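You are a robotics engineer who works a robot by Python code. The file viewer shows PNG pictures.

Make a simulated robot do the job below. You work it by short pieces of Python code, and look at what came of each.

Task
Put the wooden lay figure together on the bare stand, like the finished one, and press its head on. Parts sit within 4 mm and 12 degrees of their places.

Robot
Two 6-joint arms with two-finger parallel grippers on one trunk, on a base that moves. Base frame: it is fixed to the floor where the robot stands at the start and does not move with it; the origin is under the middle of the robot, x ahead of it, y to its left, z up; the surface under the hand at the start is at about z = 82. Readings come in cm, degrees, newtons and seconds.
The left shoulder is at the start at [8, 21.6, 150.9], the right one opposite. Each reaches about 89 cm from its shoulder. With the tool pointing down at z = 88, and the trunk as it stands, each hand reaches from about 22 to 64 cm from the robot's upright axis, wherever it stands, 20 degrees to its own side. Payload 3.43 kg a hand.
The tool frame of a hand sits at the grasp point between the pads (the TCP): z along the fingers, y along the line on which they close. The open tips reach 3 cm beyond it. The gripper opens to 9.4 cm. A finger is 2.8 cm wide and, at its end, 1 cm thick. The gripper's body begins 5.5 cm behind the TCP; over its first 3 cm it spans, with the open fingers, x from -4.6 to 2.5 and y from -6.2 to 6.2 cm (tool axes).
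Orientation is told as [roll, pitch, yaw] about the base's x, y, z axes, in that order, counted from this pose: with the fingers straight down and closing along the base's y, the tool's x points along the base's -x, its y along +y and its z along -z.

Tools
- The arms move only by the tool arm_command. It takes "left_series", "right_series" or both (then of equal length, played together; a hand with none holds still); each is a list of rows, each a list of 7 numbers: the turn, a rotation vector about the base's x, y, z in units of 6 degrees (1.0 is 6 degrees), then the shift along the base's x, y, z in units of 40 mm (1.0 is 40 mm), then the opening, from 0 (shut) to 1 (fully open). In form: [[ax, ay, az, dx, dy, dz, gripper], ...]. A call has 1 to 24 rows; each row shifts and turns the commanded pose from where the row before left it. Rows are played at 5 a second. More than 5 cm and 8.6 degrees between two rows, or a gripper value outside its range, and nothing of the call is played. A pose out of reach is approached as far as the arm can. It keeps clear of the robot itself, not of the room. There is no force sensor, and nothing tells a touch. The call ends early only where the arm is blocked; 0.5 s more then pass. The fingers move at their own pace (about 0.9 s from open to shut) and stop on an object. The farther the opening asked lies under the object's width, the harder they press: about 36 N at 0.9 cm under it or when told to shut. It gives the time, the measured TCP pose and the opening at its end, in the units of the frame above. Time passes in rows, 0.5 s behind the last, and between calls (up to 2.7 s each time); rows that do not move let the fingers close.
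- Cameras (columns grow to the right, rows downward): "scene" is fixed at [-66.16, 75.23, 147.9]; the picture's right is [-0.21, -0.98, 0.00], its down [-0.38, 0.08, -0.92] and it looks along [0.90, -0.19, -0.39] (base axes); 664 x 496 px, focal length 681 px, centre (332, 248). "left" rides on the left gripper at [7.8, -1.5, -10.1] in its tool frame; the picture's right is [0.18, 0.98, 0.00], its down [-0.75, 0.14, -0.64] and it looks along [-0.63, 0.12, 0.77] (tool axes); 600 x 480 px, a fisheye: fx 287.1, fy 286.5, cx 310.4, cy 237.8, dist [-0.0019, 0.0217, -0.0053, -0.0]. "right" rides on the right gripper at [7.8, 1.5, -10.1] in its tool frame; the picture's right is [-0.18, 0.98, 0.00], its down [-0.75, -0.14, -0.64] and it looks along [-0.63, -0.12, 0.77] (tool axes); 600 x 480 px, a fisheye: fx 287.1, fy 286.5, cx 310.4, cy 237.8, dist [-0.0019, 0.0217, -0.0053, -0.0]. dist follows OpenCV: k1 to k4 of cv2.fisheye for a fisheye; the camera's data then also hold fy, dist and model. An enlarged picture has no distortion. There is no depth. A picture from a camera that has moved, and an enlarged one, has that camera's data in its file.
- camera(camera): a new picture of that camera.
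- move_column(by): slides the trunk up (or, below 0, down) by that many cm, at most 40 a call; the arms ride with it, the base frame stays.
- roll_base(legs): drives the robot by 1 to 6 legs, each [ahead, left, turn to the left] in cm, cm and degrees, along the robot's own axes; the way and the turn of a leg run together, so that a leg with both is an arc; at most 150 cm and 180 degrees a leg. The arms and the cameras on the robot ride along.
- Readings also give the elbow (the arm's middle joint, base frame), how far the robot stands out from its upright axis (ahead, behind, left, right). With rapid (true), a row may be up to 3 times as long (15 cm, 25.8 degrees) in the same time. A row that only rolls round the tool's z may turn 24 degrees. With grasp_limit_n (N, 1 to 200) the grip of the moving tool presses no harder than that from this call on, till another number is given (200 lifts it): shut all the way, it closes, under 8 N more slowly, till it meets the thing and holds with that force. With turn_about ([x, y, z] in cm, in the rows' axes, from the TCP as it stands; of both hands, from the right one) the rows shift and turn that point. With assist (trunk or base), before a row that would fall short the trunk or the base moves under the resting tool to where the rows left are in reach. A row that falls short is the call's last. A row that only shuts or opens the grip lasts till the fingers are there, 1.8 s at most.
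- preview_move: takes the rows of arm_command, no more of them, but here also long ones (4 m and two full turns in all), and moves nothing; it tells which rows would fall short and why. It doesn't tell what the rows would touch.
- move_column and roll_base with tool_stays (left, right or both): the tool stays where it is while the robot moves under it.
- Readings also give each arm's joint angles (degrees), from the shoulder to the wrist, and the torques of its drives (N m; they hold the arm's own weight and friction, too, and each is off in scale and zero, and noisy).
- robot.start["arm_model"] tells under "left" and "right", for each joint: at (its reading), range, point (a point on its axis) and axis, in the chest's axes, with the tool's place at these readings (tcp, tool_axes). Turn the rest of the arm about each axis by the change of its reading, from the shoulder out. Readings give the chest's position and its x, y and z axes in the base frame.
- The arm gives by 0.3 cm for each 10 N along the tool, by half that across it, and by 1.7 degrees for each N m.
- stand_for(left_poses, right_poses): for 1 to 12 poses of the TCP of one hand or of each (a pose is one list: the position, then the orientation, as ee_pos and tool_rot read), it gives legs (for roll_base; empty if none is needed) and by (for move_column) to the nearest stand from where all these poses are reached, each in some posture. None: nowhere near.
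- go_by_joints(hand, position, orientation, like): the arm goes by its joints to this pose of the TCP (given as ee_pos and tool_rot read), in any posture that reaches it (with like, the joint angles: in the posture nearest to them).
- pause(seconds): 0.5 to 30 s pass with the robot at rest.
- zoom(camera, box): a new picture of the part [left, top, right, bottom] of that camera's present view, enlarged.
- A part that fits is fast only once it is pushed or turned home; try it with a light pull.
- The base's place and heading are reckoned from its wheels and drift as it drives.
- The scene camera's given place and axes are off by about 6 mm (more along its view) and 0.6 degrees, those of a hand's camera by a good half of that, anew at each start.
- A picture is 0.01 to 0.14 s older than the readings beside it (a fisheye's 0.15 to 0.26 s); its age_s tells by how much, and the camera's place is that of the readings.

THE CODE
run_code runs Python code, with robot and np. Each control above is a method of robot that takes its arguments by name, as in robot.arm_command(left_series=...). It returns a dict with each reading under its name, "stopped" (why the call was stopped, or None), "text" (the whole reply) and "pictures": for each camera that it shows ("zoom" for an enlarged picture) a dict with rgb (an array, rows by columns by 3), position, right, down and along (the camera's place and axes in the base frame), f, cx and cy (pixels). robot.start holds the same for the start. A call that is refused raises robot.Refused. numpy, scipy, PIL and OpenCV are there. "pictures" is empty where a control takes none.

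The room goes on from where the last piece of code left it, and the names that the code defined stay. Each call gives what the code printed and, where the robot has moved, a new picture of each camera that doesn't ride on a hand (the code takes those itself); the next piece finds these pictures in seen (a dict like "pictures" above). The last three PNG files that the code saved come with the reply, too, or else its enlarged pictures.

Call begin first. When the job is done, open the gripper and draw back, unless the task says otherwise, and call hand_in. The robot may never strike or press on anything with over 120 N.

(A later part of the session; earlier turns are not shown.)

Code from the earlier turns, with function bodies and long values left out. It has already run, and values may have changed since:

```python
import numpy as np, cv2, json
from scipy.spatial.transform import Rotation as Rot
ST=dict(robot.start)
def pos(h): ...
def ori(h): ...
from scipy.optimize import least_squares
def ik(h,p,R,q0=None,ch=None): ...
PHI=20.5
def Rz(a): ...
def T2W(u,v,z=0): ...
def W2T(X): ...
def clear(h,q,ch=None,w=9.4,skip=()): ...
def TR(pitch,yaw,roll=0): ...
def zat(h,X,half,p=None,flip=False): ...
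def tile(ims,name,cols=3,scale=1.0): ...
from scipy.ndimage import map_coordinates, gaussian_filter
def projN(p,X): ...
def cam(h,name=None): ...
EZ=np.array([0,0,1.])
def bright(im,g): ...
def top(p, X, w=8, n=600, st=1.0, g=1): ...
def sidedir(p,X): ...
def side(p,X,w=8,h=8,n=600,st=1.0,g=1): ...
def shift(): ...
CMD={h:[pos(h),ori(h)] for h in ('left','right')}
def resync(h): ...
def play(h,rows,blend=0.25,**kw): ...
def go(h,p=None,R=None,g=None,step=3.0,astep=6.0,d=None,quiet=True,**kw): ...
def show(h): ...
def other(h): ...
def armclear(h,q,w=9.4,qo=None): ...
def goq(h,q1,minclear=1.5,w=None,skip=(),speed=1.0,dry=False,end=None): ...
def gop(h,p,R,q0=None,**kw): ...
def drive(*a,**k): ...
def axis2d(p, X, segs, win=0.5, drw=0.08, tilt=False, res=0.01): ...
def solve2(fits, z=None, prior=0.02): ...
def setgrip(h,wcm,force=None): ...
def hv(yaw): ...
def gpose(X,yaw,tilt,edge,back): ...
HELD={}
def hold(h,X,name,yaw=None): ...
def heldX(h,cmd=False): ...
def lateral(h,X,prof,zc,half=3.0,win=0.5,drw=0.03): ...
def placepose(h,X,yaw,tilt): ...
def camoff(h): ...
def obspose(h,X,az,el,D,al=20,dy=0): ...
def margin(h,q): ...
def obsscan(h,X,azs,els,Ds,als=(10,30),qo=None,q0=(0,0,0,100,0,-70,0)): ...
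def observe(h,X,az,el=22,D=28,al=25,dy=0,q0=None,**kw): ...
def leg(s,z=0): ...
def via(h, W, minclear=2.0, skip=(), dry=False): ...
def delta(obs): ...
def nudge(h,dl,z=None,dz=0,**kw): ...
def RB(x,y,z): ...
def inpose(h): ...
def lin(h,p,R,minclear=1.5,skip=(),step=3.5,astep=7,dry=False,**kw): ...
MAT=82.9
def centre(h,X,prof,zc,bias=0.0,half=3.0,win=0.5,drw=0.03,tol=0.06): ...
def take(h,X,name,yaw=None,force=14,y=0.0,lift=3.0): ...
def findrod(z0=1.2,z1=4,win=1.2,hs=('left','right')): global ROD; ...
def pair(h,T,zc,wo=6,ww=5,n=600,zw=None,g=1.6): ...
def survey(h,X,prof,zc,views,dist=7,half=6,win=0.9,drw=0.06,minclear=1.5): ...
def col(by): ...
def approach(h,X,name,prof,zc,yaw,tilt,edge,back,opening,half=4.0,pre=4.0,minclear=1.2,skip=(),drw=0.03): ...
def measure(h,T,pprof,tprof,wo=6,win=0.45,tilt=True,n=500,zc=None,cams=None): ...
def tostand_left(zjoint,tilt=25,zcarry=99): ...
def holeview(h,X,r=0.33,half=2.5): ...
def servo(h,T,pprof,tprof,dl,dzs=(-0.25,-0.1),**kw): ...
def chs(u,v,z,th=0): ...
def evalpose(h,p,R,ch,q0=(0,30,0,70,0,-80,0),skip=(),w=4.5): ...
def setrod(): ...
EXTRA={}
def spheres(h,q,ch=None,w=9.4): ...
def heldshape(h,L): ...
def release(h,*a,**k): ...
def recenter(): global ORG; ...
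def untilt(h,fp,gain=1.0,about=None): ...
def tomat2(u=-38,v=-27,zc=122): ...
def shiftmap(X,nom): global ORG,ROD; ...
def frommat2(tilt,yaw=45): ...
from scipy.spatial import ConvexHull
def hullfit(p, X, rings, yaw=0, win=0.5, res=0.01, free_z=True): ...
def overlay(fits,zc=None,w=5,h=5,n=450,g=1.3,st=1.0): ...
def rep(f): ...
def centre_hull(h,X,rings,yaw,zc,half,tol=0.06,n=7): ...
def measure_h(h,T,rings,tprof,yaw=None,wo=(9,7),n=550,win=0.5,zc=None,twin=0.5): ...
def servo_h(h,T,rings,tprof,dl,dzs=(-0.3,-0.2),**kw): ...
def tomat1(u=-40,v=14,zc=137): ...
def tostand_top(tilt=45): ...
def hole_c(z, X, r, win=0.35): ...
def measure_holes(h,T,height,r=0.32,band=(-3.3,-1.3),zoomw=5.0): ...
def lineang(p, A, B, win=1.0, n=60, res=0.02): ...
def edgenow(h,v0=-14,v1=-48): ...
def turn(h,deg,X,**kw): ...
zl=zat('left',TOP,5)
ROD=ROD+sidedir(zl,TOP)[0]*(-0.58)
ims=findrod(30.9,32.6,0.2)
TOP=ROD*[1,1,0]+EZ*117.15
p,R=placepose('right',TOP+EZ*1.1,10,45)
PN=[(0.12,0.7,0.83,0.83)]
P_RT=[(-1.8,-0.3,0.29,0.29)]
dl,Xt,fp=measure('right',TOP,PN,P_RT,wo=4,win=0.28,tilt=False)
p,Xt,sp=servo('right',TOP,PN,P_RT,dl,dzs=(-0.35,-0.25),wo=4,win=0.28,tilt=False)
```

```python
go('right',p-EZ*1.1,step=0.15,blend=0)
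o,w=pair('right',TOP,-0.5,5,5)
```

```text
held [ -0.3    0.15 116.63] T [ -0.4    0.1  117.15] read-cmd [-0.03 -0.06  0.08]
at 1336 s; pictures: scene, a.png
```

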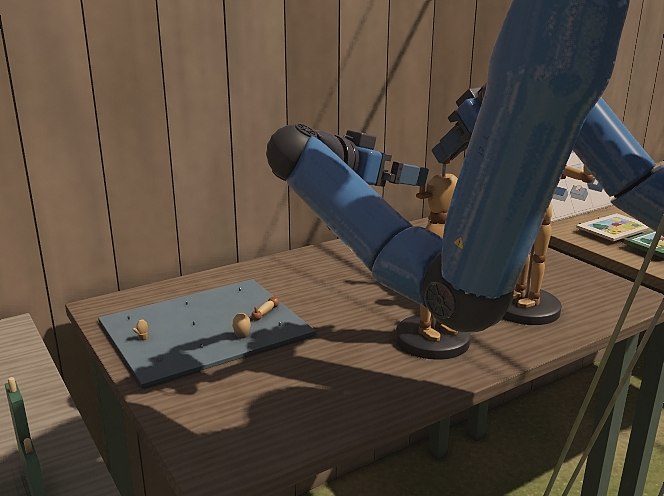

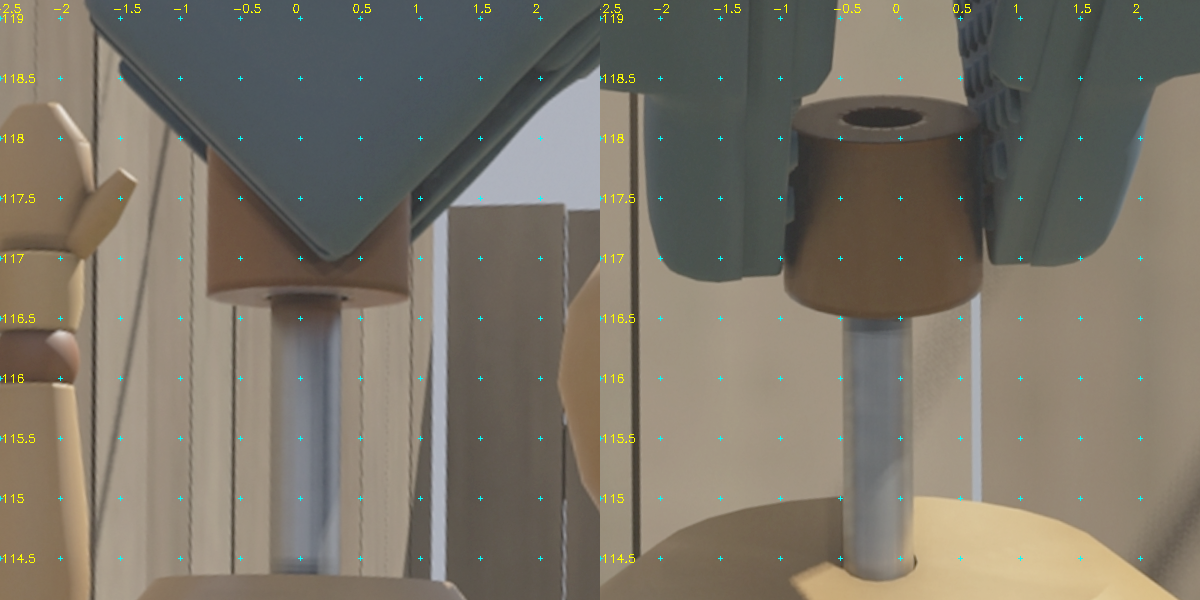

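```python
go('right',d=-EZ*2.17,step=0.3,blend=0)
o=zat('left',TOP-EZ*1.5,3)
release('right',4.0,back=4.0,up=1.5);HELD['right']=None
o2=zat('left',TOP-EZ*1.5,3);w2=zat('right',TOP-EZ*1.5,3)
X=TOP-EZ*1.5
tile([side(i,X,5,5,450,g=1.5,st=0.5) for i in (o,o2,w2)],'a.png')
EXTRA['neckA']=((0,0,114.8),(0,0,115.3),0.9);setrod()
```

```text
at 1343 s; pictures: scene, a.png
```

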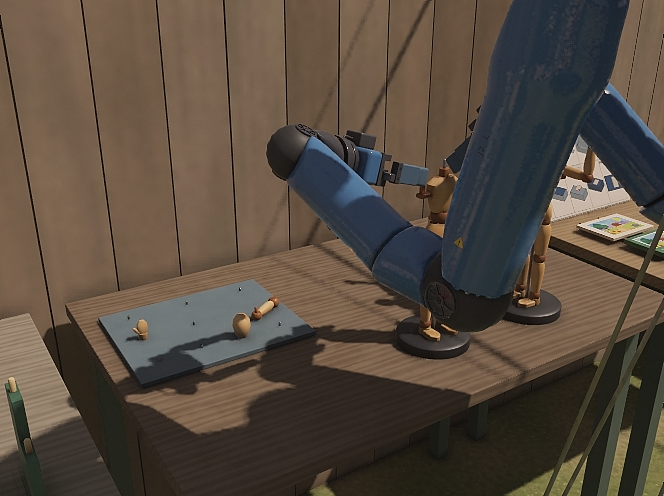

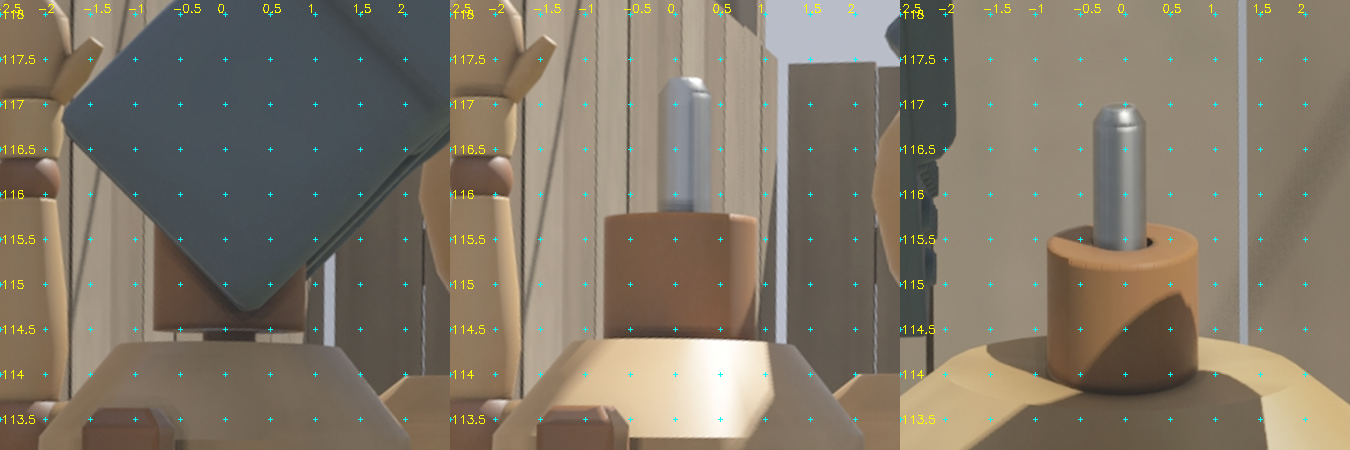

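```python
def ev2(h,p,R,ch,skip=(),w=3.0,q0s=None):
    best=None
    for q0 in (q0s or [(0,30,0,90,0,-80,0),(0,30,0,90,40*(1 if h=='left' else -1),-90,-60 if h=='left' else 60),(0,30,0,90,-40*(1 if h=='left' else -1),-90,60 if h=='left' else -60)]):
        q,e=ik(h,p,R,q0,ch)
        if e<0.05: return np.round(q).astype(int).tolist(),clear(h,q,ch,w=w,skip=skip)
    return None
print('ua2 pick')
Xs=T2W(35.35,-32.5,MAT)
for st in ((-38,-27,122),(-38,-22,116),(-38,-22,122),(-36,-22,122)):
    for tl in (5,15,30,45):
        R=TR(tl,84);tip=Xs+EZ*(0.25+1.4*np.sin(np.radians(tl)));print(st,tl,ev2('right',tip-3*R[:,2],R,chs(*st),skip=('ua2','table')))
print('ua2 place')
for st in ((-52,5.5,150.5),(-60,5.5,150.5),(-66,5.5,150.5),(-60,15,150.5),(-52,25,150.5)):
    for tl in (5,15,25):
      for dz in (0,2.6):
        R=TR(tl,90);tip=T2W(-0.4,-7.7,112+dz+0.25+1.4*np.sin(np.radians(tl)));print(st,tl,dz,ev2('right',tip-3*R[:,2],R,chs(*st),skip=('brk',)))
print(ST.get('stands_out'),[k for k in ST.keys()])
```

```text
ua2 pick
(-38, -27, 122) 5 ([-12, 70, 0, 14, 5, -83, -72], (0.5, 'fa2/finger'))
(-38, -27, 122) 15 ([-9, 61, 0, 32, 14, -90, -75], (0.5, 'fa2/finger'))
(-38, -27, 122) 30 ([-4, 57, 0, 38, 30, -89, -79], (0.6, 'fa2/finger'))
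(-38, -27, 122) 45 ([0, 55, 0, 35, 45, -86, -86], (0.7, 'fa2/finger'))
(-38, -22, 116) 5 ([-8, 63, 0, 40, 5, -102, -75], (0.5, 'fa2/finger'))
(-38, -22, 116) 15 ([-4, 60, 0, 45, 15, -102, -76], (0.5, 'fa2/finger'))
(-38, -22, 116) 30 ([1, 57, 0, 48, 30, -100, -78], (0.6, 'fa2/finger'))
(-38, -22, 116) 45 ([5, 56, 0, 45, 45, -97, -82], (0.7, 'fa2/finger'))
(-38, -22, 122) 5 ([-8, 63, 0, 31, 5, -92, -76], (0.5, 'fa2/finger'))
(-38, -22, 122) 15 ([-4, 59, 0, 37, 15, -93, -78], (0.5, 'fa2/finger'))
(-38, -22, 122) 30 ([1, 56, 0, 39, 30, -92, -83], (0.6, 'fa2/finger'))
(-38, -22, 122) 45 ([5, 56, 0, 33, 45, -89, -90], (0.7, 'fa2/finger'))
(-36, -22, 122) 5 ([-8, 55, 0, 45, 5, -99, -75], (0.5, 'fa2/finger'))
(-36, -22, 122) 15 ([-5, 53, 0, 49, 15, -99, -77], (0.5, 'fa2/finger'))
(-36, -22, 122) 30 ([1, 50, 0, 51, 30, -97, -80], (0.6, 'fa2/finger'))
(-36, -22, 122) 45 ([5, 49, 0, 46, 45, -93, -85], (0.7, 'fa2/finger'))
ua2 place
(-52, 5.5, 150.5) 5 0 None
(-52, 5.5, 150.5) 5 2.6 None
(-52, 5.5, 150.5) 15 0 None
(-52, 5.5, 150.5) 15 2.6 None
(-52, 5.5, 150.5) 25 0 None
(-52, 5.5, 150.5) 25 2.6 None
(-60, 5.5, 150.5) 5 0 None
(-60, 5.5, 150.5) 5 2.6 None
(-60, 5.5, 150.5) 15 0 None
(-60, 5.5, 150.5) 15 2.6 None
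(-60, 5.5, 150.5) 25 0 None
(-60, 5.5, 150.5) 25 2.6 None
(-66, 5.5, 150.5) 5 0 ([-6, 43, 0, 71, 5, -113, -82], (3.4, 'chestB/finger'))
(-66, 5.5, 150.5) 5 2.6 None
(-66, 5.5, 150.5) 15 0 ([-2, 42, 0, 71, 16, -112, -81], (2.0, 'fighead/cam'))
(-66, 5.5, 150.5) 15 2.6 None
(-66, 5.5, 150.5) 25 0 ([2, 41, 0, 70, 27, -110, -82], (-0.7, 'fighead/cam'))
(-66, 5.5, 150.5) 25 2.6 ([2, 43, 0, 73, 27, -113, -80], (1.6, 'fighead/cam'))
(-60, 15, 150.5) 5 0 None
(-60, 15, 150.5) 5 2.6 None
(-60, 15, 150.5) 15 0 None
(-60, 15, 150.5) 15 2.6 None
(-60, 15, 150.5) 25 0 None
(-60, 15, 150.5) 25 2.6 None
(-52, 25, 150.5) 5 0 None
(-52, 25, 150.5) 5 2.6 None
(-52, 25, 150.5) 15 0 None
(-52, 25, 150.5) 15 2.6 None
(-52, 25, 150.5) 25 0 None
(-52, 25, 150.5) 25 2.6 None
None ['stopped', 'text', 'clock', 'left_ee_pos', 'left_tool_rot', 'left_gripper_width', 'left_joint angles', 'left_joint torques', 'left_elbow', 'right_ee_pos', 'right_tool_rot', 'right_gripper_width', 'right_joint angles', 'right_joint torques', 'right_elbow', 'trunk travel left (down, up)', 'robot x, y, heading', 'stands out', 'chest position', 'chest axes', 'pictures', 'arm_model', "left joints allow a turn about the tool's z of", 'left hand out of reach, approached as far as the arm can', 'right hand out of reach, approached as far as the arm can', "right joints allow a turn about the tool's z of"]
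at 1343 s; pictures: none, as the robot has not moved
```

```python
print(ST['trunk travel left (down, up)'],ST['stands out'])
print('ua2 place direct')
for st in ((-70,5.5,150.5),(-74,5.5,150.5),(-70,15,150.5),(-74,15,150.5)):
    for tl in (10,18):
      for dz in (0,2.6):
        R=TR(tl,90);tip=T2W(-0.4,-7.7,112+dz+0.25+1.4*np.sin(np.radians(tl)));print(st,tl,dz,ev2('right',tip-3*R[:,2],R,chs(*st),skip=('brk',)))
print('ua2 place with chest turned')
for st in ((-52,5.5,150.5),(-56,5.5,150.5),(-60,5.5,150.5)):
  for yw in (30,45,60):
    for tl in (35,45):
        R=TR(tl,yw);tip=T2W(-0.4,0.1,112+2.6+0.25+1.4*np.sin(np.radians(tl)))-hv(yw)*7.8;print(st,yw,tl,ev2('right',tip-3*R[:,2],R,chs(*st),skip=('brk',)))
print('ua1 place')
for st in ((-52,5.5,150.5),(-58,5.5,150.5),(-64,5.5,150.5),(-70,5.5,150.5)):
    for tl in (18,30,35,40):
        R=TR(tl,-90);tip=T2W(-0.4,7.9,112+2.6+0.25+1.4*np.sin(np.radians(tl)));print(st,tl,ev2('left',tip-3*R[:,2],R,chs(*st),skip=('brk',)))
print('ua1 pick')
for tl in (18,30,35,40,45):
    R=TR(tl,-61);tip=T2W(24.45,23.1,MAT+0.25+1.4*np.sin(np.radians(tl)));print(tl,ev2('left',tip-3*R[:,2],R,chs(-40,14,137),skip=('ua1','table')))
```

```text
[-83.7, 0.3] [56.8, 35.3, 37.8, 35.2]
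ua2 place direct
(-70, 5.5, 150.5) 10 0 ([-4, 50, 0, 56, 10, -105, -83], (3.4, 'fighead/cam'))
(-70, 5.5, 150.5) 10 2.6 ([-4, 51, 0, 58, 11, -109, -82], (4.3, 'chestB/finger'))
(-70, 5.5, 150.5) 18 0 ([-1, 50, 0, 56, 19, -105, -84], (1.2, 'fighead/cam'))
(-70, 5.5, 150.5) 18 2.6 ([-1, 51, 0, 59, 19, -108, -83], (3.4, 'fighead/cam'))
(-74, 5.5, 150.5) 10 0 ([-4, 62, 0, 32, 10, -94, -86], (3.4, 'fighead/cam'))
(-74, 5.5, 150.5) 10 2.6 ([-4, 62, 0, 37, 10, -98, -85], (4.3, 'chestB/finger'))
(-74, 5.5, 150.5) 18 0 ([-1, 62, 0, 32, 18, -93, -88], (1.2, 'fighead/cam'))
(-74, 5.5, 150.5) 18 2.6 ([-1, 62, 0, 37, 18, -98, -86], (3.4, 'fighead/cam'))
(-70, 15, 150.5) 10 0 ([5, 50, 0, 56, 10, -107, -92], (3.4, 'fighead/cam'))
(-70, 15, 150.5) 10 2.6 ([5, 52, 0, 58, 11, -110, -91], (4.3, 'chestB/finger'))
(-70, 15, 150.5) 18 0 ([8, 51, 0, 53, 19, -106, -93], (1.2, 'fighead/cam'))
(-70, 15, 150.5) 18 2.6 ([8, 52, 0, 56, 19, -110, -92], (3.4, 'fighead/cam'))
(-74, 15, 150.5) 10 0 ([5, 63, 0, 31, 10, -95, -94], (3.4, 'fighead/cam'))
(-74, 15, 150.5) 10 2.6 ([5, 63, 0, 36, 10, -99, -93], (4.3, 'chestB/finger'))
(-74, 15, 150.5) 18 0 ([7, 65, 0, 26, 18, -93, -97], (1.2, 'fighead/cam'))
(-74, 15, 150.5) 18 2.6 ([7, 64, 0, 32, 18, -98, -95], (3.4, 'fighead/cam'))
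ua2 place with chest turned
(-52, 5.5, 150.5) 30 35 ([-12, -3, 0, 141, 10, -103, -12], (5.3, 'chestB/finger'))
(-52, 5.5, 150.5) 30 45 ([-10, -11, 0, 143, 14, -88, -15], (5.5, 'chestB/finger'))
(-52, 5.5, 150.5) 45 35 ([-2, 1, 0, 136, 24, -108, -29], (5.1, 'chestB/finger'))
(-52, 5.5, 150.5) 45 45 ([2, -6, 0, 137, 32, -96, -34], (4.7, 'figh1/wrist'))
(-52, 5.5, 150.5) 60 35 ([4, 7, 0, 128, 34, -114, -44], (-0.0, 'figh1/cam'))
(-52, 5.5, 150.5) 60 45 ([9, 3, 0, 128, 43, -106, -47], (-0.7, 'figh1/cam'))
(-56, 5.5, 150.5) 30 35 ([-11, 2, 0, 134, 11, -103, -13], (5.3, 'chestB/finger'))
(-56, 5.5, 150.5) 30 45 ([-9, -5, 0, 137, 15, -89, -16], (5.5, 'chestB/finger'))
(-56, 5.5, 150.5) 45 35 ([-2, 6, 0, 129, 24, -107, -30], (5.1, 'chestB/finger'))
(-56, 5.5, 150.5) 45 45 ([2, 1, 0, 131, 31, -96, -34], (4.7, 'figh1/wrist'))
(-56, 5.5, 150.5) 60 35 ([3, 12, 0, 121, 34, -112, -45], (-0.0, 'figh1/cam'))
(-56, 5.5, 150.5) 60 45 ([8, 8, 0, 121, 43, -104, -48], (-0.7, 'figh1/cam'))
(-60, 5.5, 150.5) 30 35 ([-9, 8, 0, 127, 12, -101, -15], (5.3, 'chestB/finger'))
(-60, 5.5, 150.5) 30 45 ([-7, 1, 0, 130, 16, -88, -17], (5.5, 'chestB/finger'))
(-60, 5.5, 150.5) 45 35 ([-2, 12, 0, 122, 24, -105, -31], (5.1, 'chestB/finger'))
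(-60, 5.5, 150.5) 45 45 ([2, 6, 0, 124, 31, -95, -34], (4.7, 'figh1/wrist'))
(-60, 5.5, 150.5) 60 35 ([3, 18, 0, 113, 33, -110, -46], (-0.0, 'figh1/cam'))
(-60, 5.5, 150.5) 60 45 ([7, 14, 0, 113, 42, -102, -49], (-0.7, 'figh1/cam'))
ua1 place
(-52, 5.5, 150.5) 18 None
(-52, 5.5, 150.5) 30 None
(-52, 5.5, 150.5) 35 None
(-52, 5.5, 150.5) 40 ([-5, 20, 0, 106, 45, -114, -61], (5.1, 'chestB/finger'))
(-58, 5.5, 150.5) 18 None
(-58, 5.5, 150.5) 30 ([-8, 31, 0, 93, 33, -115, -65], (4.8, 'chestB/finger'))
(-58, 5.5, 150.5) 35 ([-7, 30, 0, 93, 38, -113, -65], (4.9, 'chestB/finger'))
(-58, 5.5, 150.5) 40 ([-5, 29, 0, 92, 43, -111, -66], (5.1, 'chestB/finger'))
(-64, 5.5, 150.5) 18 ([-12, 42, 0, 76, 19, -113, -70], (4.5, 'chestB/finger'))
(-64, 5.5, 150.5) 30 ([-8, 40, 0, 77, 32, -109, -70], (4.8, 'chestB/finger'))
(-64, 5.5, 150.5) 35 ([-6, 39, 0, 76, 37, -107, -70], (4.9, 'chestB/finger'))
(-64, 5.5, 150.5) 40 ([-4, 38, 0, 76, 42, -106, -71], (5.1, 'chestB/finger'))
(-70, 5.5, 150.5) 18 ([-11, 53, 0, 54, 18, -103, -74], (4.5, 'chestB/finger'))
(-70, 5.5, 150.5) 30 ([-7, 51, 0, 55, 30, -101, -76], (4.8, 'chestB/finger'))
(-70, 5.5, 150.5) 35 ([-5, 50, 0, 55, 35, -99, -77], (4.9, 'chestB/finger'))
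(-70, 5.5, 150.5) 40 ([-4, 50, 0, 54, 40, -98, -78], (5.1, 'chestB/finger'))
ua1 pick
18 ([-7, 30, 0, 64, 15, -83, -55], (4.4, 'head/cam'))
30 ([-2, 25, 0, 68, 26, -78, -60], (2.9, 'head/cam'))
35 ([-1, 24, 0, 69, 31, -76, -63], (2.5, 'head/cam'))
40 ([1, 23, 0, 69, 36, -73, -67], (2.0, 'head/body'))
45 ([2, 22, 0, 68, 42, -71, -71], (1.3, 'head/body'))
at 1343 s; pictures: none, as the robot has not moved
```

```python
lin('right',T2W(-13,-3,114),TR(48,12));lin('right',T2W(-18,-6,107),TR(48,22))
tomat1(-40,14,137)
Xu=T2W(24.45,23.1,MAT+1)
R=TR(5,-61);lin('left',Xu+EZ*9+hv(-61)*5,R)
zt=zat('left',Xu,6)
R=TR(45,29);c=lin('left',Xu+EZ*1-R[:,2]*8,R,dry=True);print(c)
lin('left',Xu+EZ*1-R[:,2]*8,R)
zs_=zat('left',Xu,6)
tile([top(zt,Xu,10,700,g=1.3),side(zs_,Xu,10,10,700,g=1.3)],'a.png')
```

```text
drive [[12.5, 8.7, 0.0]] (5.2, 'chestA/body')
base at [-40.38  13.94 150.6 ] 20.810861327023503
chest z 137.12
((3.1, 'ua1/finger'), array([-30.2 ,  15.17,   0.  ,  84.96, -38.52, -76.37,  60.13]))
at 1366 s; pictures: scene, a.png
```

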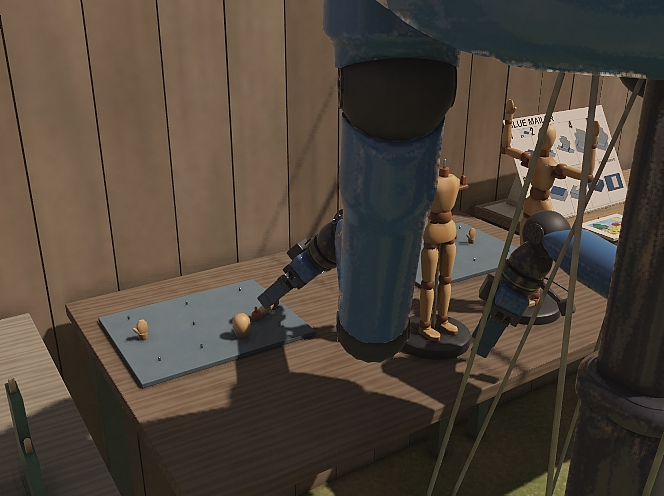

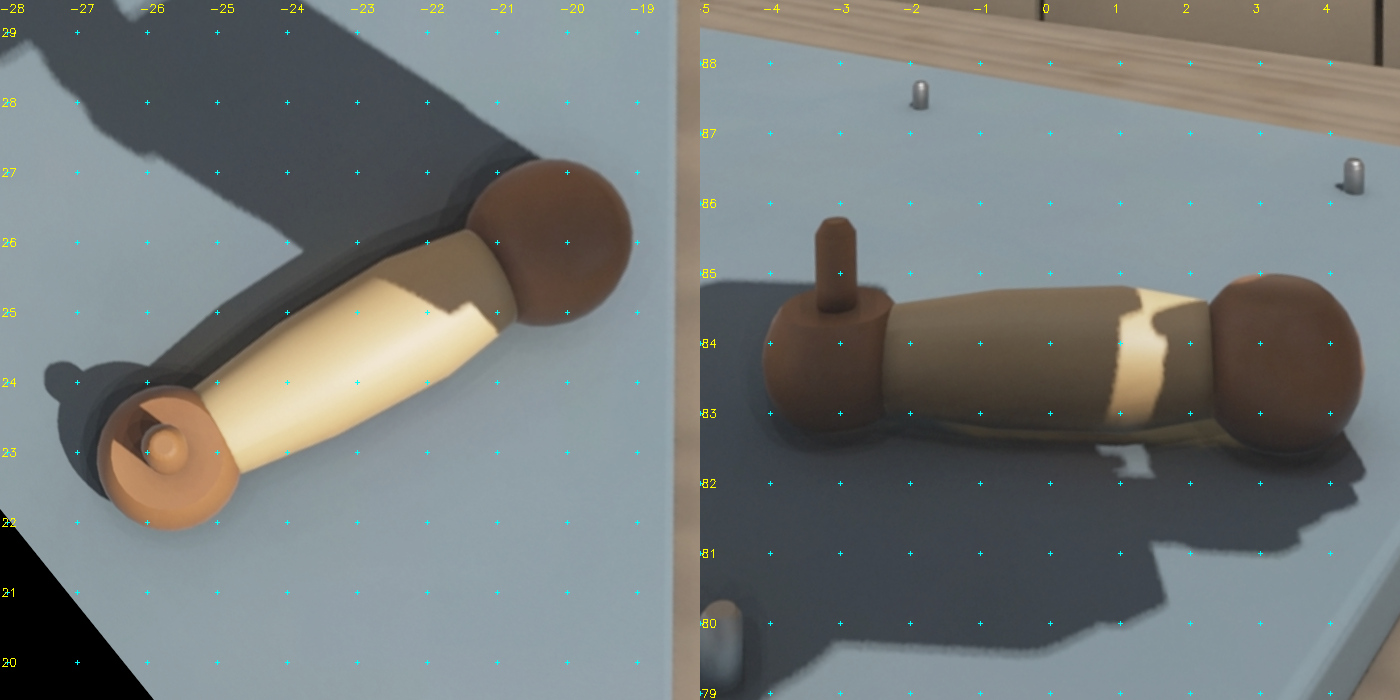

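```python
TH=np.linspace(0,2*np.pi,64,endpoint=False)
def ringsZ(c,L): return np.vstack([np.c_[c[0]+r[1]*np.cos(TH),c[1]+r[-1]*np.sin(TH),np.full(64,c[2]+r[0])] for r in L])
def ringsX(L): return np.vstack([np.c_[np.full(64,x),r*np.cos(TH),r*np.sin(TH)] for x,r in L])
def ball(c,R,z0,z1): return ringsZ(c,[(R*np.sin(a),R*np.cos(a)) for a in np.linspace(np.arcsin(z0/R),np.arcsin(z1/R),21)])
def boxpts(c,L): return np.array([[c[0]+sx*a,c[1]+sy*b,c[2]+z] for z,a,b in L for sx in(-1,1) for sy in(-1,1)])
def mkUA(L=6.3,Rs=1.17,Re=1.0,zs=(-0.9,1.0),ze=(-0.8,0.66),sh=((0.9,0.8),(2.1,0.95),(4.2,0.85),(5.55,0.62))):
    return dict(sh=ball((0,0,0),Rs,*zs),el=ball((L,0,0),Re,*ze),shaft=ringsX(sh),peg=ringsZ((L,0,0),[(ze[1],.29),(1.75,.29),(1.95,.17)]))
def sil(p,comps,X,R,ds=4.0,use=None):
    H={}
    for k,P in comps.items():
        W=X+P@R.T;uv=projN(p,W);v=ConvexHull(uv).vertices;H[k]=(uv[v],P[v])
    out=[]
    for k,(uv,P) in H.items():
        if use is not None and k not in use: continue
        uv=np.vstack([uv,uv[:1]]);P=np.vstack([P,P[:1]]);L=np.r_[0,np.cumsum(np.linalg.norm(np.diff(uv,axis=0),axis=1))];s=np.arange(0,L[-1],ds)
        f=lambda A,s:np.stack([np.interp(s%L[-1],L,A[:,i]) for i in range(A.shape[1])],1)
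        M=f(uv,s);T=f(uv,s+2)-f(uv,s-2);N=np.c_[T[:,1],-T[:,0]];N/=np.linalg.norm(N,axis=1)[:,None];Q=f(P,s)
        ok=np.ones(len(s),bool)
        for k2,(uv2,_) in H.items():
            if k2!=k:
                c=uv2.astype(np.float32).reshape(-1,1,2);ok&=np.array([cv2.pointPolygonTest(c,(float(a),float(b)),True)<-2 for a,b in M])
        out+=[(Q[i],N[i],k) for i in np.where(ok)[0]]
    return np.array([o[0] for o in out]),np.array([o[1] for o in out]),np.array([o[2] for o in out])
def prep(p):
    if '_g' not in p:
        rgb=np.ascontiguousarray(p['rgb']).astype(np.float32);im=np.log(rgb+12)
        p['_g']=(gaussian_filter(im,(1.3,1.3,0),order=(0,1,0)),gaussian_filter(im,(1.3,1.3,0),order=(1,0,0)),gaussian_filter(((rgb[...,0]>1.15*rgb[...,2])&(rgb[...,0]>15)).astype(np.float32),1.5))
    return p['_g']
def edgeG(p,Q,N,sc,mask=True):
    gx,gy,wood=prep(p);S=lambda I,Q:map_coordinates(I,[Q[...,1],Q[...,0]],order=1,mode='nearest')
    g=np.stack([S(gx[...,k],Q)*N[...,0]+S(gy[...,k],Q)*N[...,1] for k in range(3)],-1);m=g.mean(-1,keepdims=True)
    G=np.sqrt(m[...,0]**2+6*((g-m)**2).sum(-1))
    return G*S(wood,Q-N*0.08*sc) if mask else G
def mfit(pics,comps,X,R,free=(1,1,1,1,1,1),win=0.4,shp=0.08,use=None,mask=True,ws=(0.2,0.12,0.08,0.06)):
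    # free: translation u,v,z (table axes) and rotation about the model's x,y,z; each picture may shift by about shp cm
    X=np.array(X,float);R=np.array(R,float);n=len(pics);sh=np.zeros((n,2));fr=np.array(free,float);B=Rz(PHI)
    scs=[p['f']/np.linalg.norm(X-p['position']) for p in pics]
    if win>0:
        for i,p in enumerate(pics):
            P,N,K=sil(p,comps,X,R,8,use);M=projN(p,X+P@R.T);g=np.arange(-win,win+1e-6,0.04)*scs[i];D=np.stack(np.meshgrid(g,g,indexing='ij'),-1)
            s=np.sqrt(edgeG(p,M[None,None]+D[:,:,None,:],N,scs[i],mask)+1e-4).mean(-1);a,b=np.unravel_index(s.argmax(),s.shape);sh[i]=D[a,b]/scs[i]
    for w in ws:
        obs=[]
        for i,p in enumerate(pics):
            P,N,K=sil(p,comps,X,R,4,use);M=projN(p,X+P@R.T)+sh[i]*scs[i];ts=np.arange(-w,w+1e-6,0.005)*scs[i]
            g=edgeG(p,M[:,None]+N[:,None]*ts[None,:,None],N[:,None],scs[i],mask);k=g.argmax(1);wt=np.minimum(g.max(1)/0.03,1)*(k>0)*(k<len(ts)-1)
            obs.append((P,N,M+N*ts[k][:,None],wt,K))
        def res(y,raw=False):
            X1=X+B@(y[:3]*fr[:3]);R1=R@Rot.from_rotvec(y[3:6]*fr[3:]*0.3).as_matrix();s=sh+y[6:].reshape(n,2)
            rs=[(((projN(p,X1+P@R1.T)-E)/scs[i]+s[i])*N).sum(1) for i,(p,(P,N,E,wt,K)) in enumerate(zip(pics,obs))]
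            if raw: return X1,R1,s,rs
            return np.concatenate([np.sign(r)*0.02*np.sqrt(np.log1p((r/0.02)**2))*o[3] for r,o in zip(rs,obs)]+[s.ravel()*0.03/shp,y[:6]*0.01])
        X,R,sh,rs=res(least_squares(res,np.zeros(6+2*n),diff_step=None,x_scale=0.1).x,True)
    F=dict(X=X,R=R,sh=sh,pics=pics,obs=obs,rs=rs,scs=scs)
    F['good']=[round(float(((np.abs(r)<0.04)&(o[3]>0.3)).mean()),2) for r,o in zip(rs,obs)]
    return F
def ypr(R):
    A=Rz(-PHI)@R;return np.round([np.degrees(np.arctan2(A[1,0],A[0,0])),np.degrees(np.arcsin(A[2,0])),np.degrees(np.arcsin(A[2,1]))],2)
def mrep(F): return 'X %s yaw/rise/roll %s good %s sh %s'%(W2T(F['X']),ypr(F['R']),F['good'],np.round(F['sh'],2).tolist())
def mdraw(Fs,i,g=1.4):
    Fs=Fs if isinstance(Fs,list) else [Fs];p=Fs[0]['pics'][i];im=np.ascontiguousarray(bright(p['rgb'],g)).astype(np.uint8).copy()
    for F in Fs:
        P,N,E,wt,K=F['obs'][i];M=projN(p,F['X']+P@F['R'].T)+F['sh'][i]*F['scs'][i]
        for m,r,w in zip(M[::2],F['rs'][i][::2],wt[::2]): cv2.circle(im,(int(round(m[0])),int(round(m[1]))),1,(0,255,0) if abs(r)<0.04 and w>0.3 else (255,0,0),-1)
    return im[::-1,::-1] if p['down'][2]>0 else im
UA=mkUA()
F=mfit([zt,zs_],UA,T2W(26.0,20.3,83.8),Rz(PHI+119));print(mrep(F))
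for i in (0,1):
    K=F['obs'][i][4];print({k:round(float(np.median(F['rs'][i][K==k])),3) for k in UA})
tile([mdraw(F,0),mdraw(F,1)],'a.png')
```

```text
X [26.02 20.19 83.82] yaw/rise/roll [119.6   -0.52   3.81] good [0.61, 0.67] sh [[0.05, -0.12], [0.1, 0.07]]
numpy/_core/fromnumeric.py:3860: RuntimeWarning: Mean of empty slice.
  return _methods._mean(a, axis=axis, dtype=dtype,
numpy/_core/_methods.py:144: RuntimeWarning: invalid value encountered in scalar divide
  ret = ret.dtype.type(ret / rcount)
{'sh': 0.009, 'el': -0.015, 'shaft': -0.037, 'peg': nan}
{'sh': 0.0, 'el': -0.025, 'shaft': -0.003, 'peg': 0.019}
at 1366 s; pictures: a.png
```

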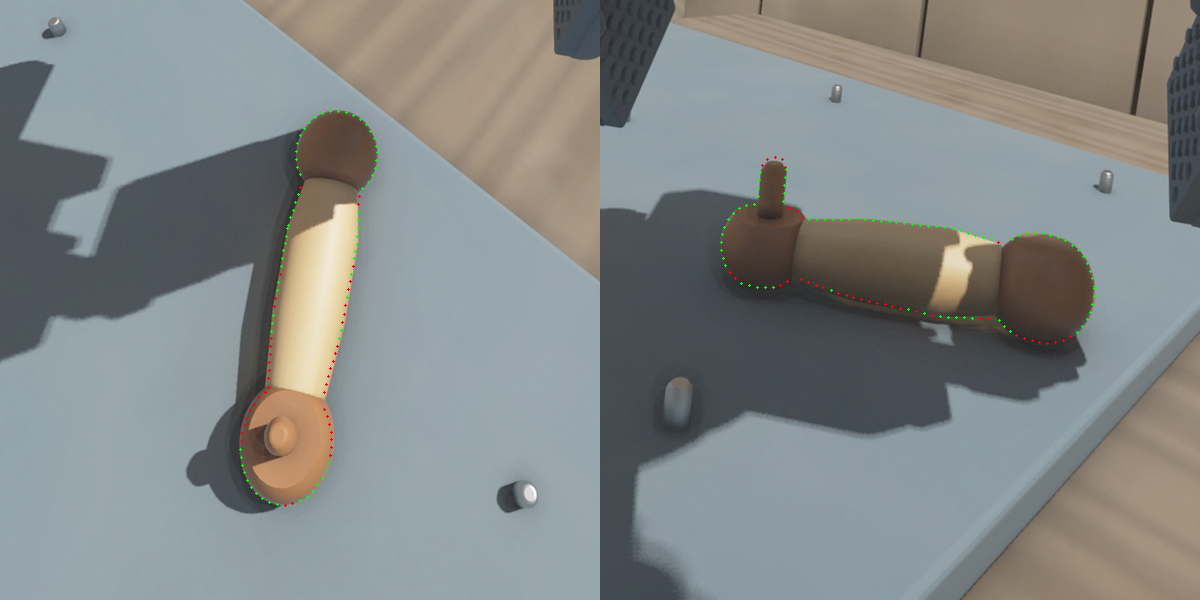

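```python
UA=mkUA(L=6.3,Rs=1.17,Re=0.98,ze=(-0.8,0.62),sh=((0.9,0.77),(2.1,0.93),(4.2,0.82),(5.55,0.6)))
UA['peg']=ringsZ((6.3,0,0),[(0.62,.29),(1.65,.29),(1.86,.17)])
def uapose(F,tilt,d=2.8,hc=0.25,z0=MAT):
    yw=ypr(F['R'])[0]-180;R=TR(tilt,yw);C=F['X']-hv(yw)*d;C[2]=z0+hc
    tip=C+1.4*(np.cos(np.radians(tilt))*hv(yw)+np.sin(np.radians(tilt))*EZ);return tip-3*R[:,2],R
p,R=uapose(F,35)
setgrip('left',3.8)
lin('left',p+EZ*6-R[:,2]*2,TR(35,-20));lin('left',p+EZ*4,R)
z1=zat('left',F['X']+F['R'][:,0]*3.5,4.5)
F=mfit([zt,zs_,z1],UA,F['X'],F['R']);print(mrep(F))
p,R=uapose(F,35);lin('left',p+EZ*1.3,R,skip=('ua1','table'),step=1.0,blend=0)
z2=zat('left',F['X']+F['R'][:,0]*3.5+EZ*0.5,3.5)
F=mfit([zt,zs_,z1,z2],UA,F['X'],F['R']);print(mrep(F))
tile([mdraw(F,2),mdraw(F,3)],'a.png')
```

```text
X [25.85 20.39 84.03] yaw/rise/roll [119.74  -0.15   4.93] good [0.48, 0.74, 0.59] sh [[0.04, 0.05], [-0.15, -0.16], [0.04, -0.07]]
X [25.71 20.58 84.27] yaw/rise/roll [119.7    0.03   5.02] good [0.57, 0.75, 0.63, 0.77] sh [[0.06, 0.18], [-0.36, -0.43], [0.03, -0.01], [0.11, -0.18]]
at 1378 s; pictures: scene, a.png
```

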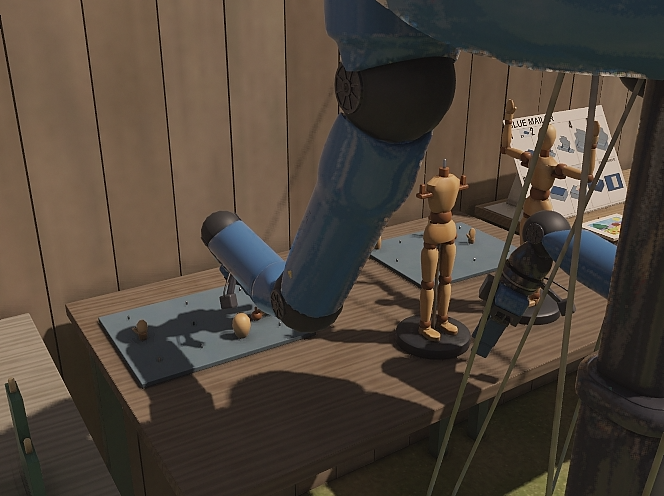

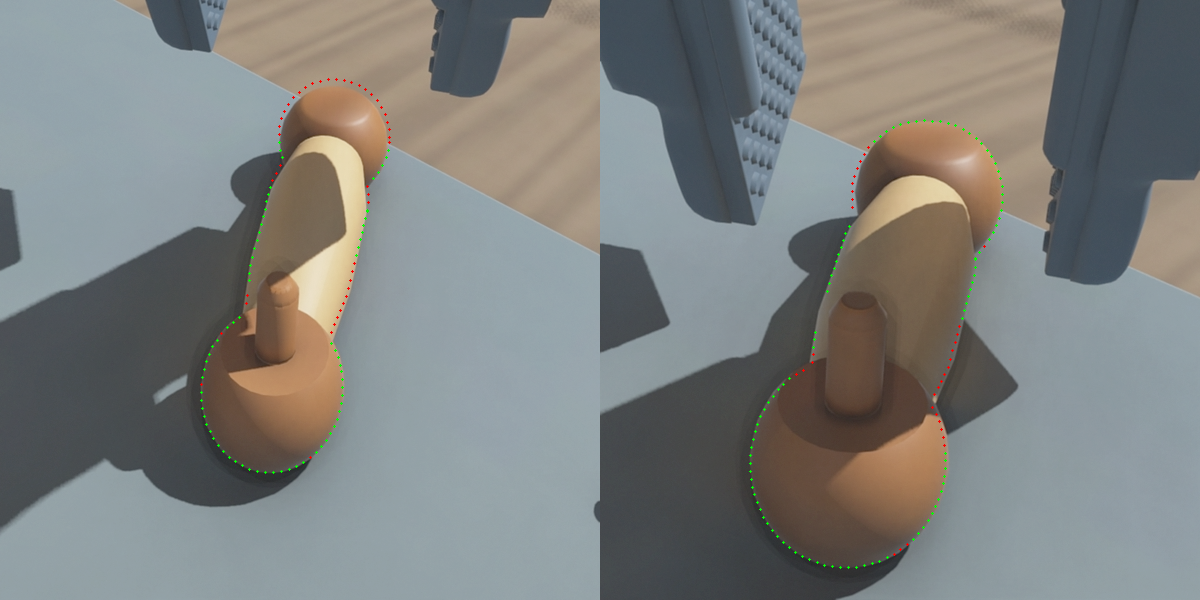

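```python
def UAof(s):
    U=mkUA(L=s[0],Rs=s[1],Re=s[2],zs=(-s[3],s[4]),ze=(-0.8,s[5]),sh=((0.9,s[6]),(2.1,s[7]),(4.2,s[8]),(5.55,s[9])))
    U['peg']=ringsZ((s[0],0,0),[(s[5],.29),(s[10]-0.21,.29),(s[10],.17)]);return U
def shapefit(F,mk,s,lam=0.05):
    # linear refinement of shape, pose and picture shifts together
    s=np.array(s,float);pics=F['pics'];n=len(pics);B=Rz(PHI)
    def dist(comps,X,R,sh):
        out=[]
        for i,p in enumerate(pics):
            P,N,E,wt,K=F['obs'][i];d=np.zeros(len(P))
            for k in set(K):
                uv=projN(p,X+comps[k]@R.T)+sh[i]*F['scs'][i];m=K==k
                d[m]=((uv@N[m].T).max(0)-(E[m]*N[m]).sum(1))/F['scs'][i]*SG[i]
            out.append(np.sign(d)*0.02*np.sqrt(np.log1p((d/0.02)**2))*wt)
        return np.concatenate(out)
    SG=[1]*n
    def res(y):
        return np.r_[dist(mk(s+y[6+2*n:]),F['X']+B@y[:3],F['R']@Rot.from_rotvec(y[3:6]*0.3).as_matrix(),F['sh']+y[6:6+2*n].reshape(n,2)),(F['sh'].ravel()+y[6:6+2*n])*1.0,y[6+2*n:]*lam,y[:6]*0.01]
    y=least_squares(res,np.zeros(6+2*n+len(s)),x_scale=0.1,max_nfev=25).x
    return s+y[6+2*n:]
s=[6.3,1.15,0.98,0.9,0.95,0.62,0.77,0.93,0.82,0.6,1.86]
X=T2W(26.02,20.19,83.82);R=Rz(PHI+119.6)
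for it in range(3):
    F=mfit([zt,zs_,z1,z2],UAof(s),X,R,shp=0.01,win=0.3);print(mrep(F));X,R=F['X'],F['R']
    s=shapefit(F,UAof,s);print(s)
tile([mdraw(F,i) for i in range(4)],'a.png',cols=2)
```

```text
X [25.96 20.29 83.91] yaw/rise/roll [120.18  -0.44   4.08] good [0.57, 0.74, 0.58, 0.63] sh [[0.02, -0.01], [-0.02, -0.0], [-0.02, -0.01], [0.01, 0.02]]
[6.31 1.16 0.99 0.84 0.98 0.7  0.77 0.93 0.84 0.6  1.83]
X [25.95 20.3  83.9 ] yaw/rise/roll [119.92  -0.7    5.86] good [0.53, 0.75, 0.65, 0.65] sh [[0.01, -0.01], [-0.03, -0.0], [-0.01, -0.01], [0.01, 0.01]]
[6.31 1.16 1.01 0.86 1.01 0.77 0.77 0.94 0.87 0.64 1.86]
X [25.96 20.29 83.89] yaw/rise/roll [119.65  -0.78   5.86] good [0.68, 0.86, 0.87, 0.83] sh [[0.02, -0.01], [-0.02, -0.01], [-0.02, -0.0], [0.01, 0.01]]
[6.28 1.16 1.03 0.79 1.01 0.74 0.73 0.95 0.87 0.66 1.89]
at 1378 s; pictures: a.png
```

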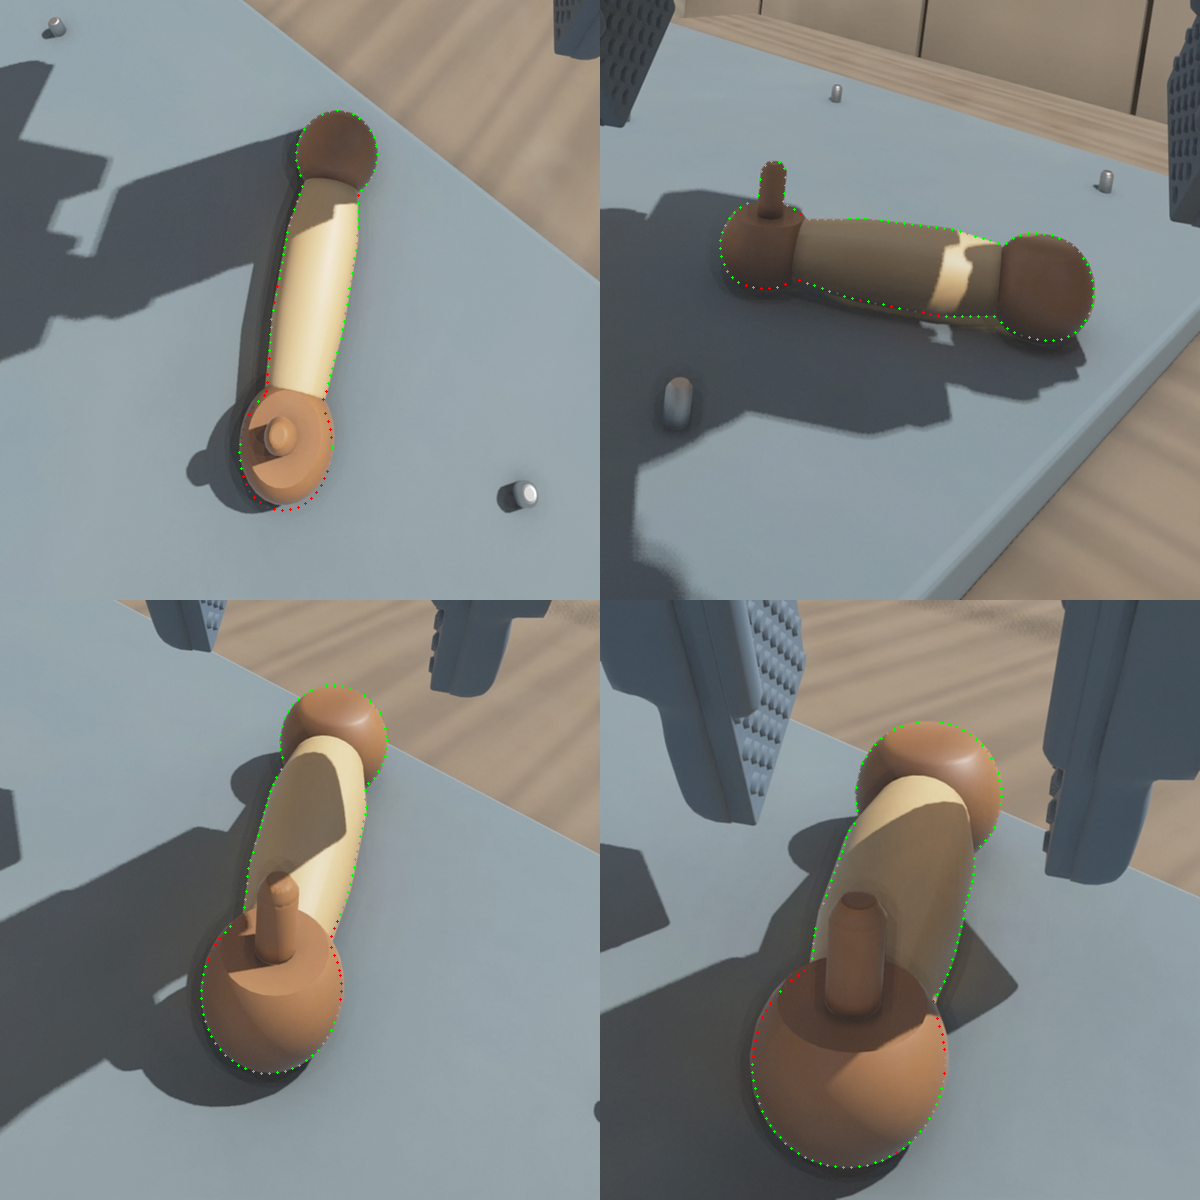

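```python
SUA=[6.3,1.16,1.01,0.85,1.0,0.72,0.75,0.95,0.87,0.65,1.88];UA=UAof(SUA)
F=mfit([zt,zs_,z1,z2],UA,X,Rz(PHI+119.7),free=(1,1,1,0,1,1),shp=0.01,win=0.2);print(mrep(F))
p,R=uapose(F,35);go('left',p,R,step=0.5,blend=0)
def lookua(h,F,win=0.3):
    z=zat(h,F['X']+F['R'][:,0]*3.8+EZ*0.5,3.6);G=mfit([z],UA,F['X'],F['R'],free=(0,0,0,0,0,1),shp=1.0,win=win)
    sft=-(z['right']*G['sh'][0][0]+z['down']*G['sh'][0][1])*-1
    Xs=G['X']+sft;Rt=ori(h);ys=[(Rt.T@(Xs+G['R'][:,0]*x-pos(h)))[1] for x in (0,2.6,6.3)]
    E=Xs+G['R'][:,0]*6.3;f=axis2d(z,E,[(0.85,1.6,0.29,0.29)],win=0.2,drw=0.03,tilt=True)
    print(mrep(G),'y of shoulder/grip/elbow',np.round(ys,2),'peg dc %.2f tilt %.1f'%(f['dc'],np.degrees(f['t'])))
    return G,Xs,ys,f
G,Xs,ys,f=lookua('left',F)
tile([mdraw(G,0),overlay([f],None,4,4,600,g=1.5,st=0.5)],'a.png');show('left')
```

```text
X [25.97 20.29 83.89] yaw/rise/roll [119.64  -0.79  -0.  ] good [0.73, 0.88, 0.88, 0.85] sh [[0.02, -0.01], [-0.02, -0.01], [-0.03, -0.0], [0.01, 0.01]]
X [25.97 20.29 83.89] yaw/rise/roll [119.72  -0.79   0.  ] good [0.61] sh [[-0.15, 0.23]] y of shoulder/grip/elbow [-0.04 -0.04 -0.03] peg dc -0.09 tilt 0.0
left T [24.25 23.12 86.43] rpy [0.1, -34.9, -60.2] w 3.76 j [-3.0, 25.3, 0.0, 66.6, 30.2, -73.6, -61.5]
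at 1379 s; pictures: scene, a.png
```

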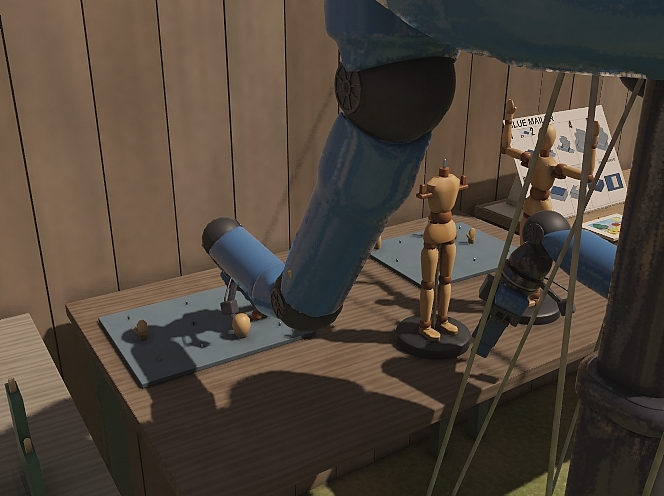

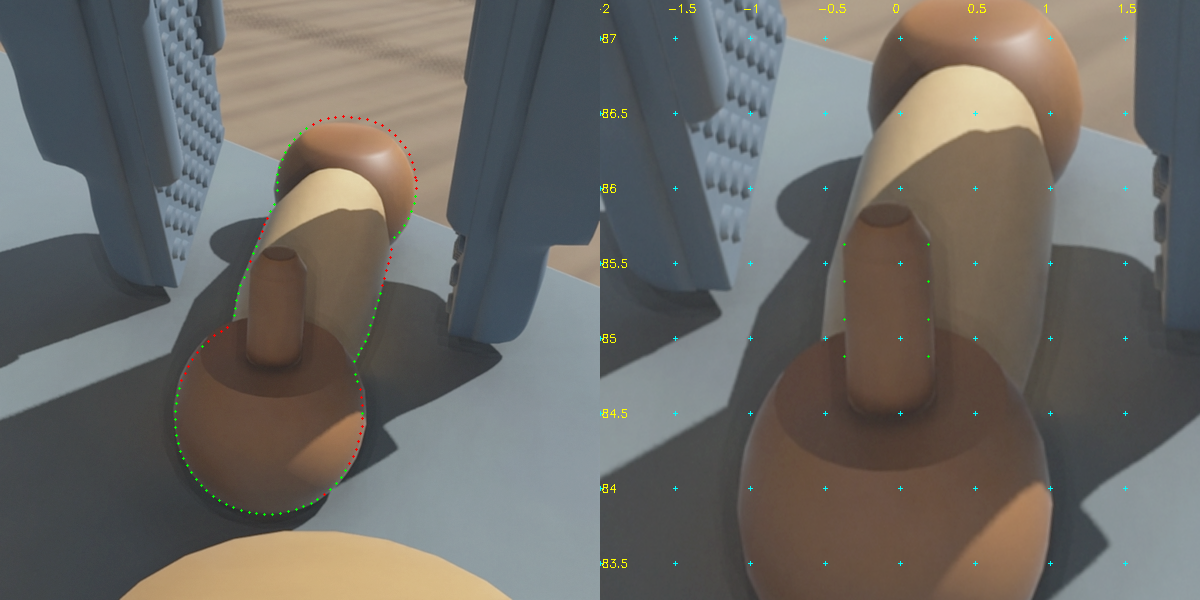

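```python
Xsh=F['X'].copy();Rsh=F['R'].copy()
take('left',Xsh,'ua1',yaw=119.7,force=15,lift=5)
HELD['left']['Rm']=CMD['left'][1].T@Rsh
def heldR(h): return CMD[h][1]@HELD[h]['Rm']
def uashape(h): HELD[h]['sph']=[(HELD[h]['off']+HELD[h]['Rm']@np.array(o),r) for o,r in (((0,0,0),1.2),((3,0,0),1.0),((6.3,0,0),1.05))]
uashape('left')
F1=dict(X=heldX('left'),R=heldR('left'))
G,Xs,ys,f=lookua('left',F1)
tile([mdraw(G,0),overlay([f],None,4,4,600,g=1.5,st=0.5)],'a.png');cam('left','b.png')
```

```text
width 1.75
width 1.75 off [-1.27  0.11  3.95]
X [25.84 20.42 89.08] yaw/rise/roll [118.72  -0.79  -0.01] good [0.65] sh [[0.1, 0.18]] y of shoulder/grip/elbow [0.11 0.16 0.24] peg dc -0.05 tilt -4.0
at 1386 s; pictures: scene, a.png, b.png
```

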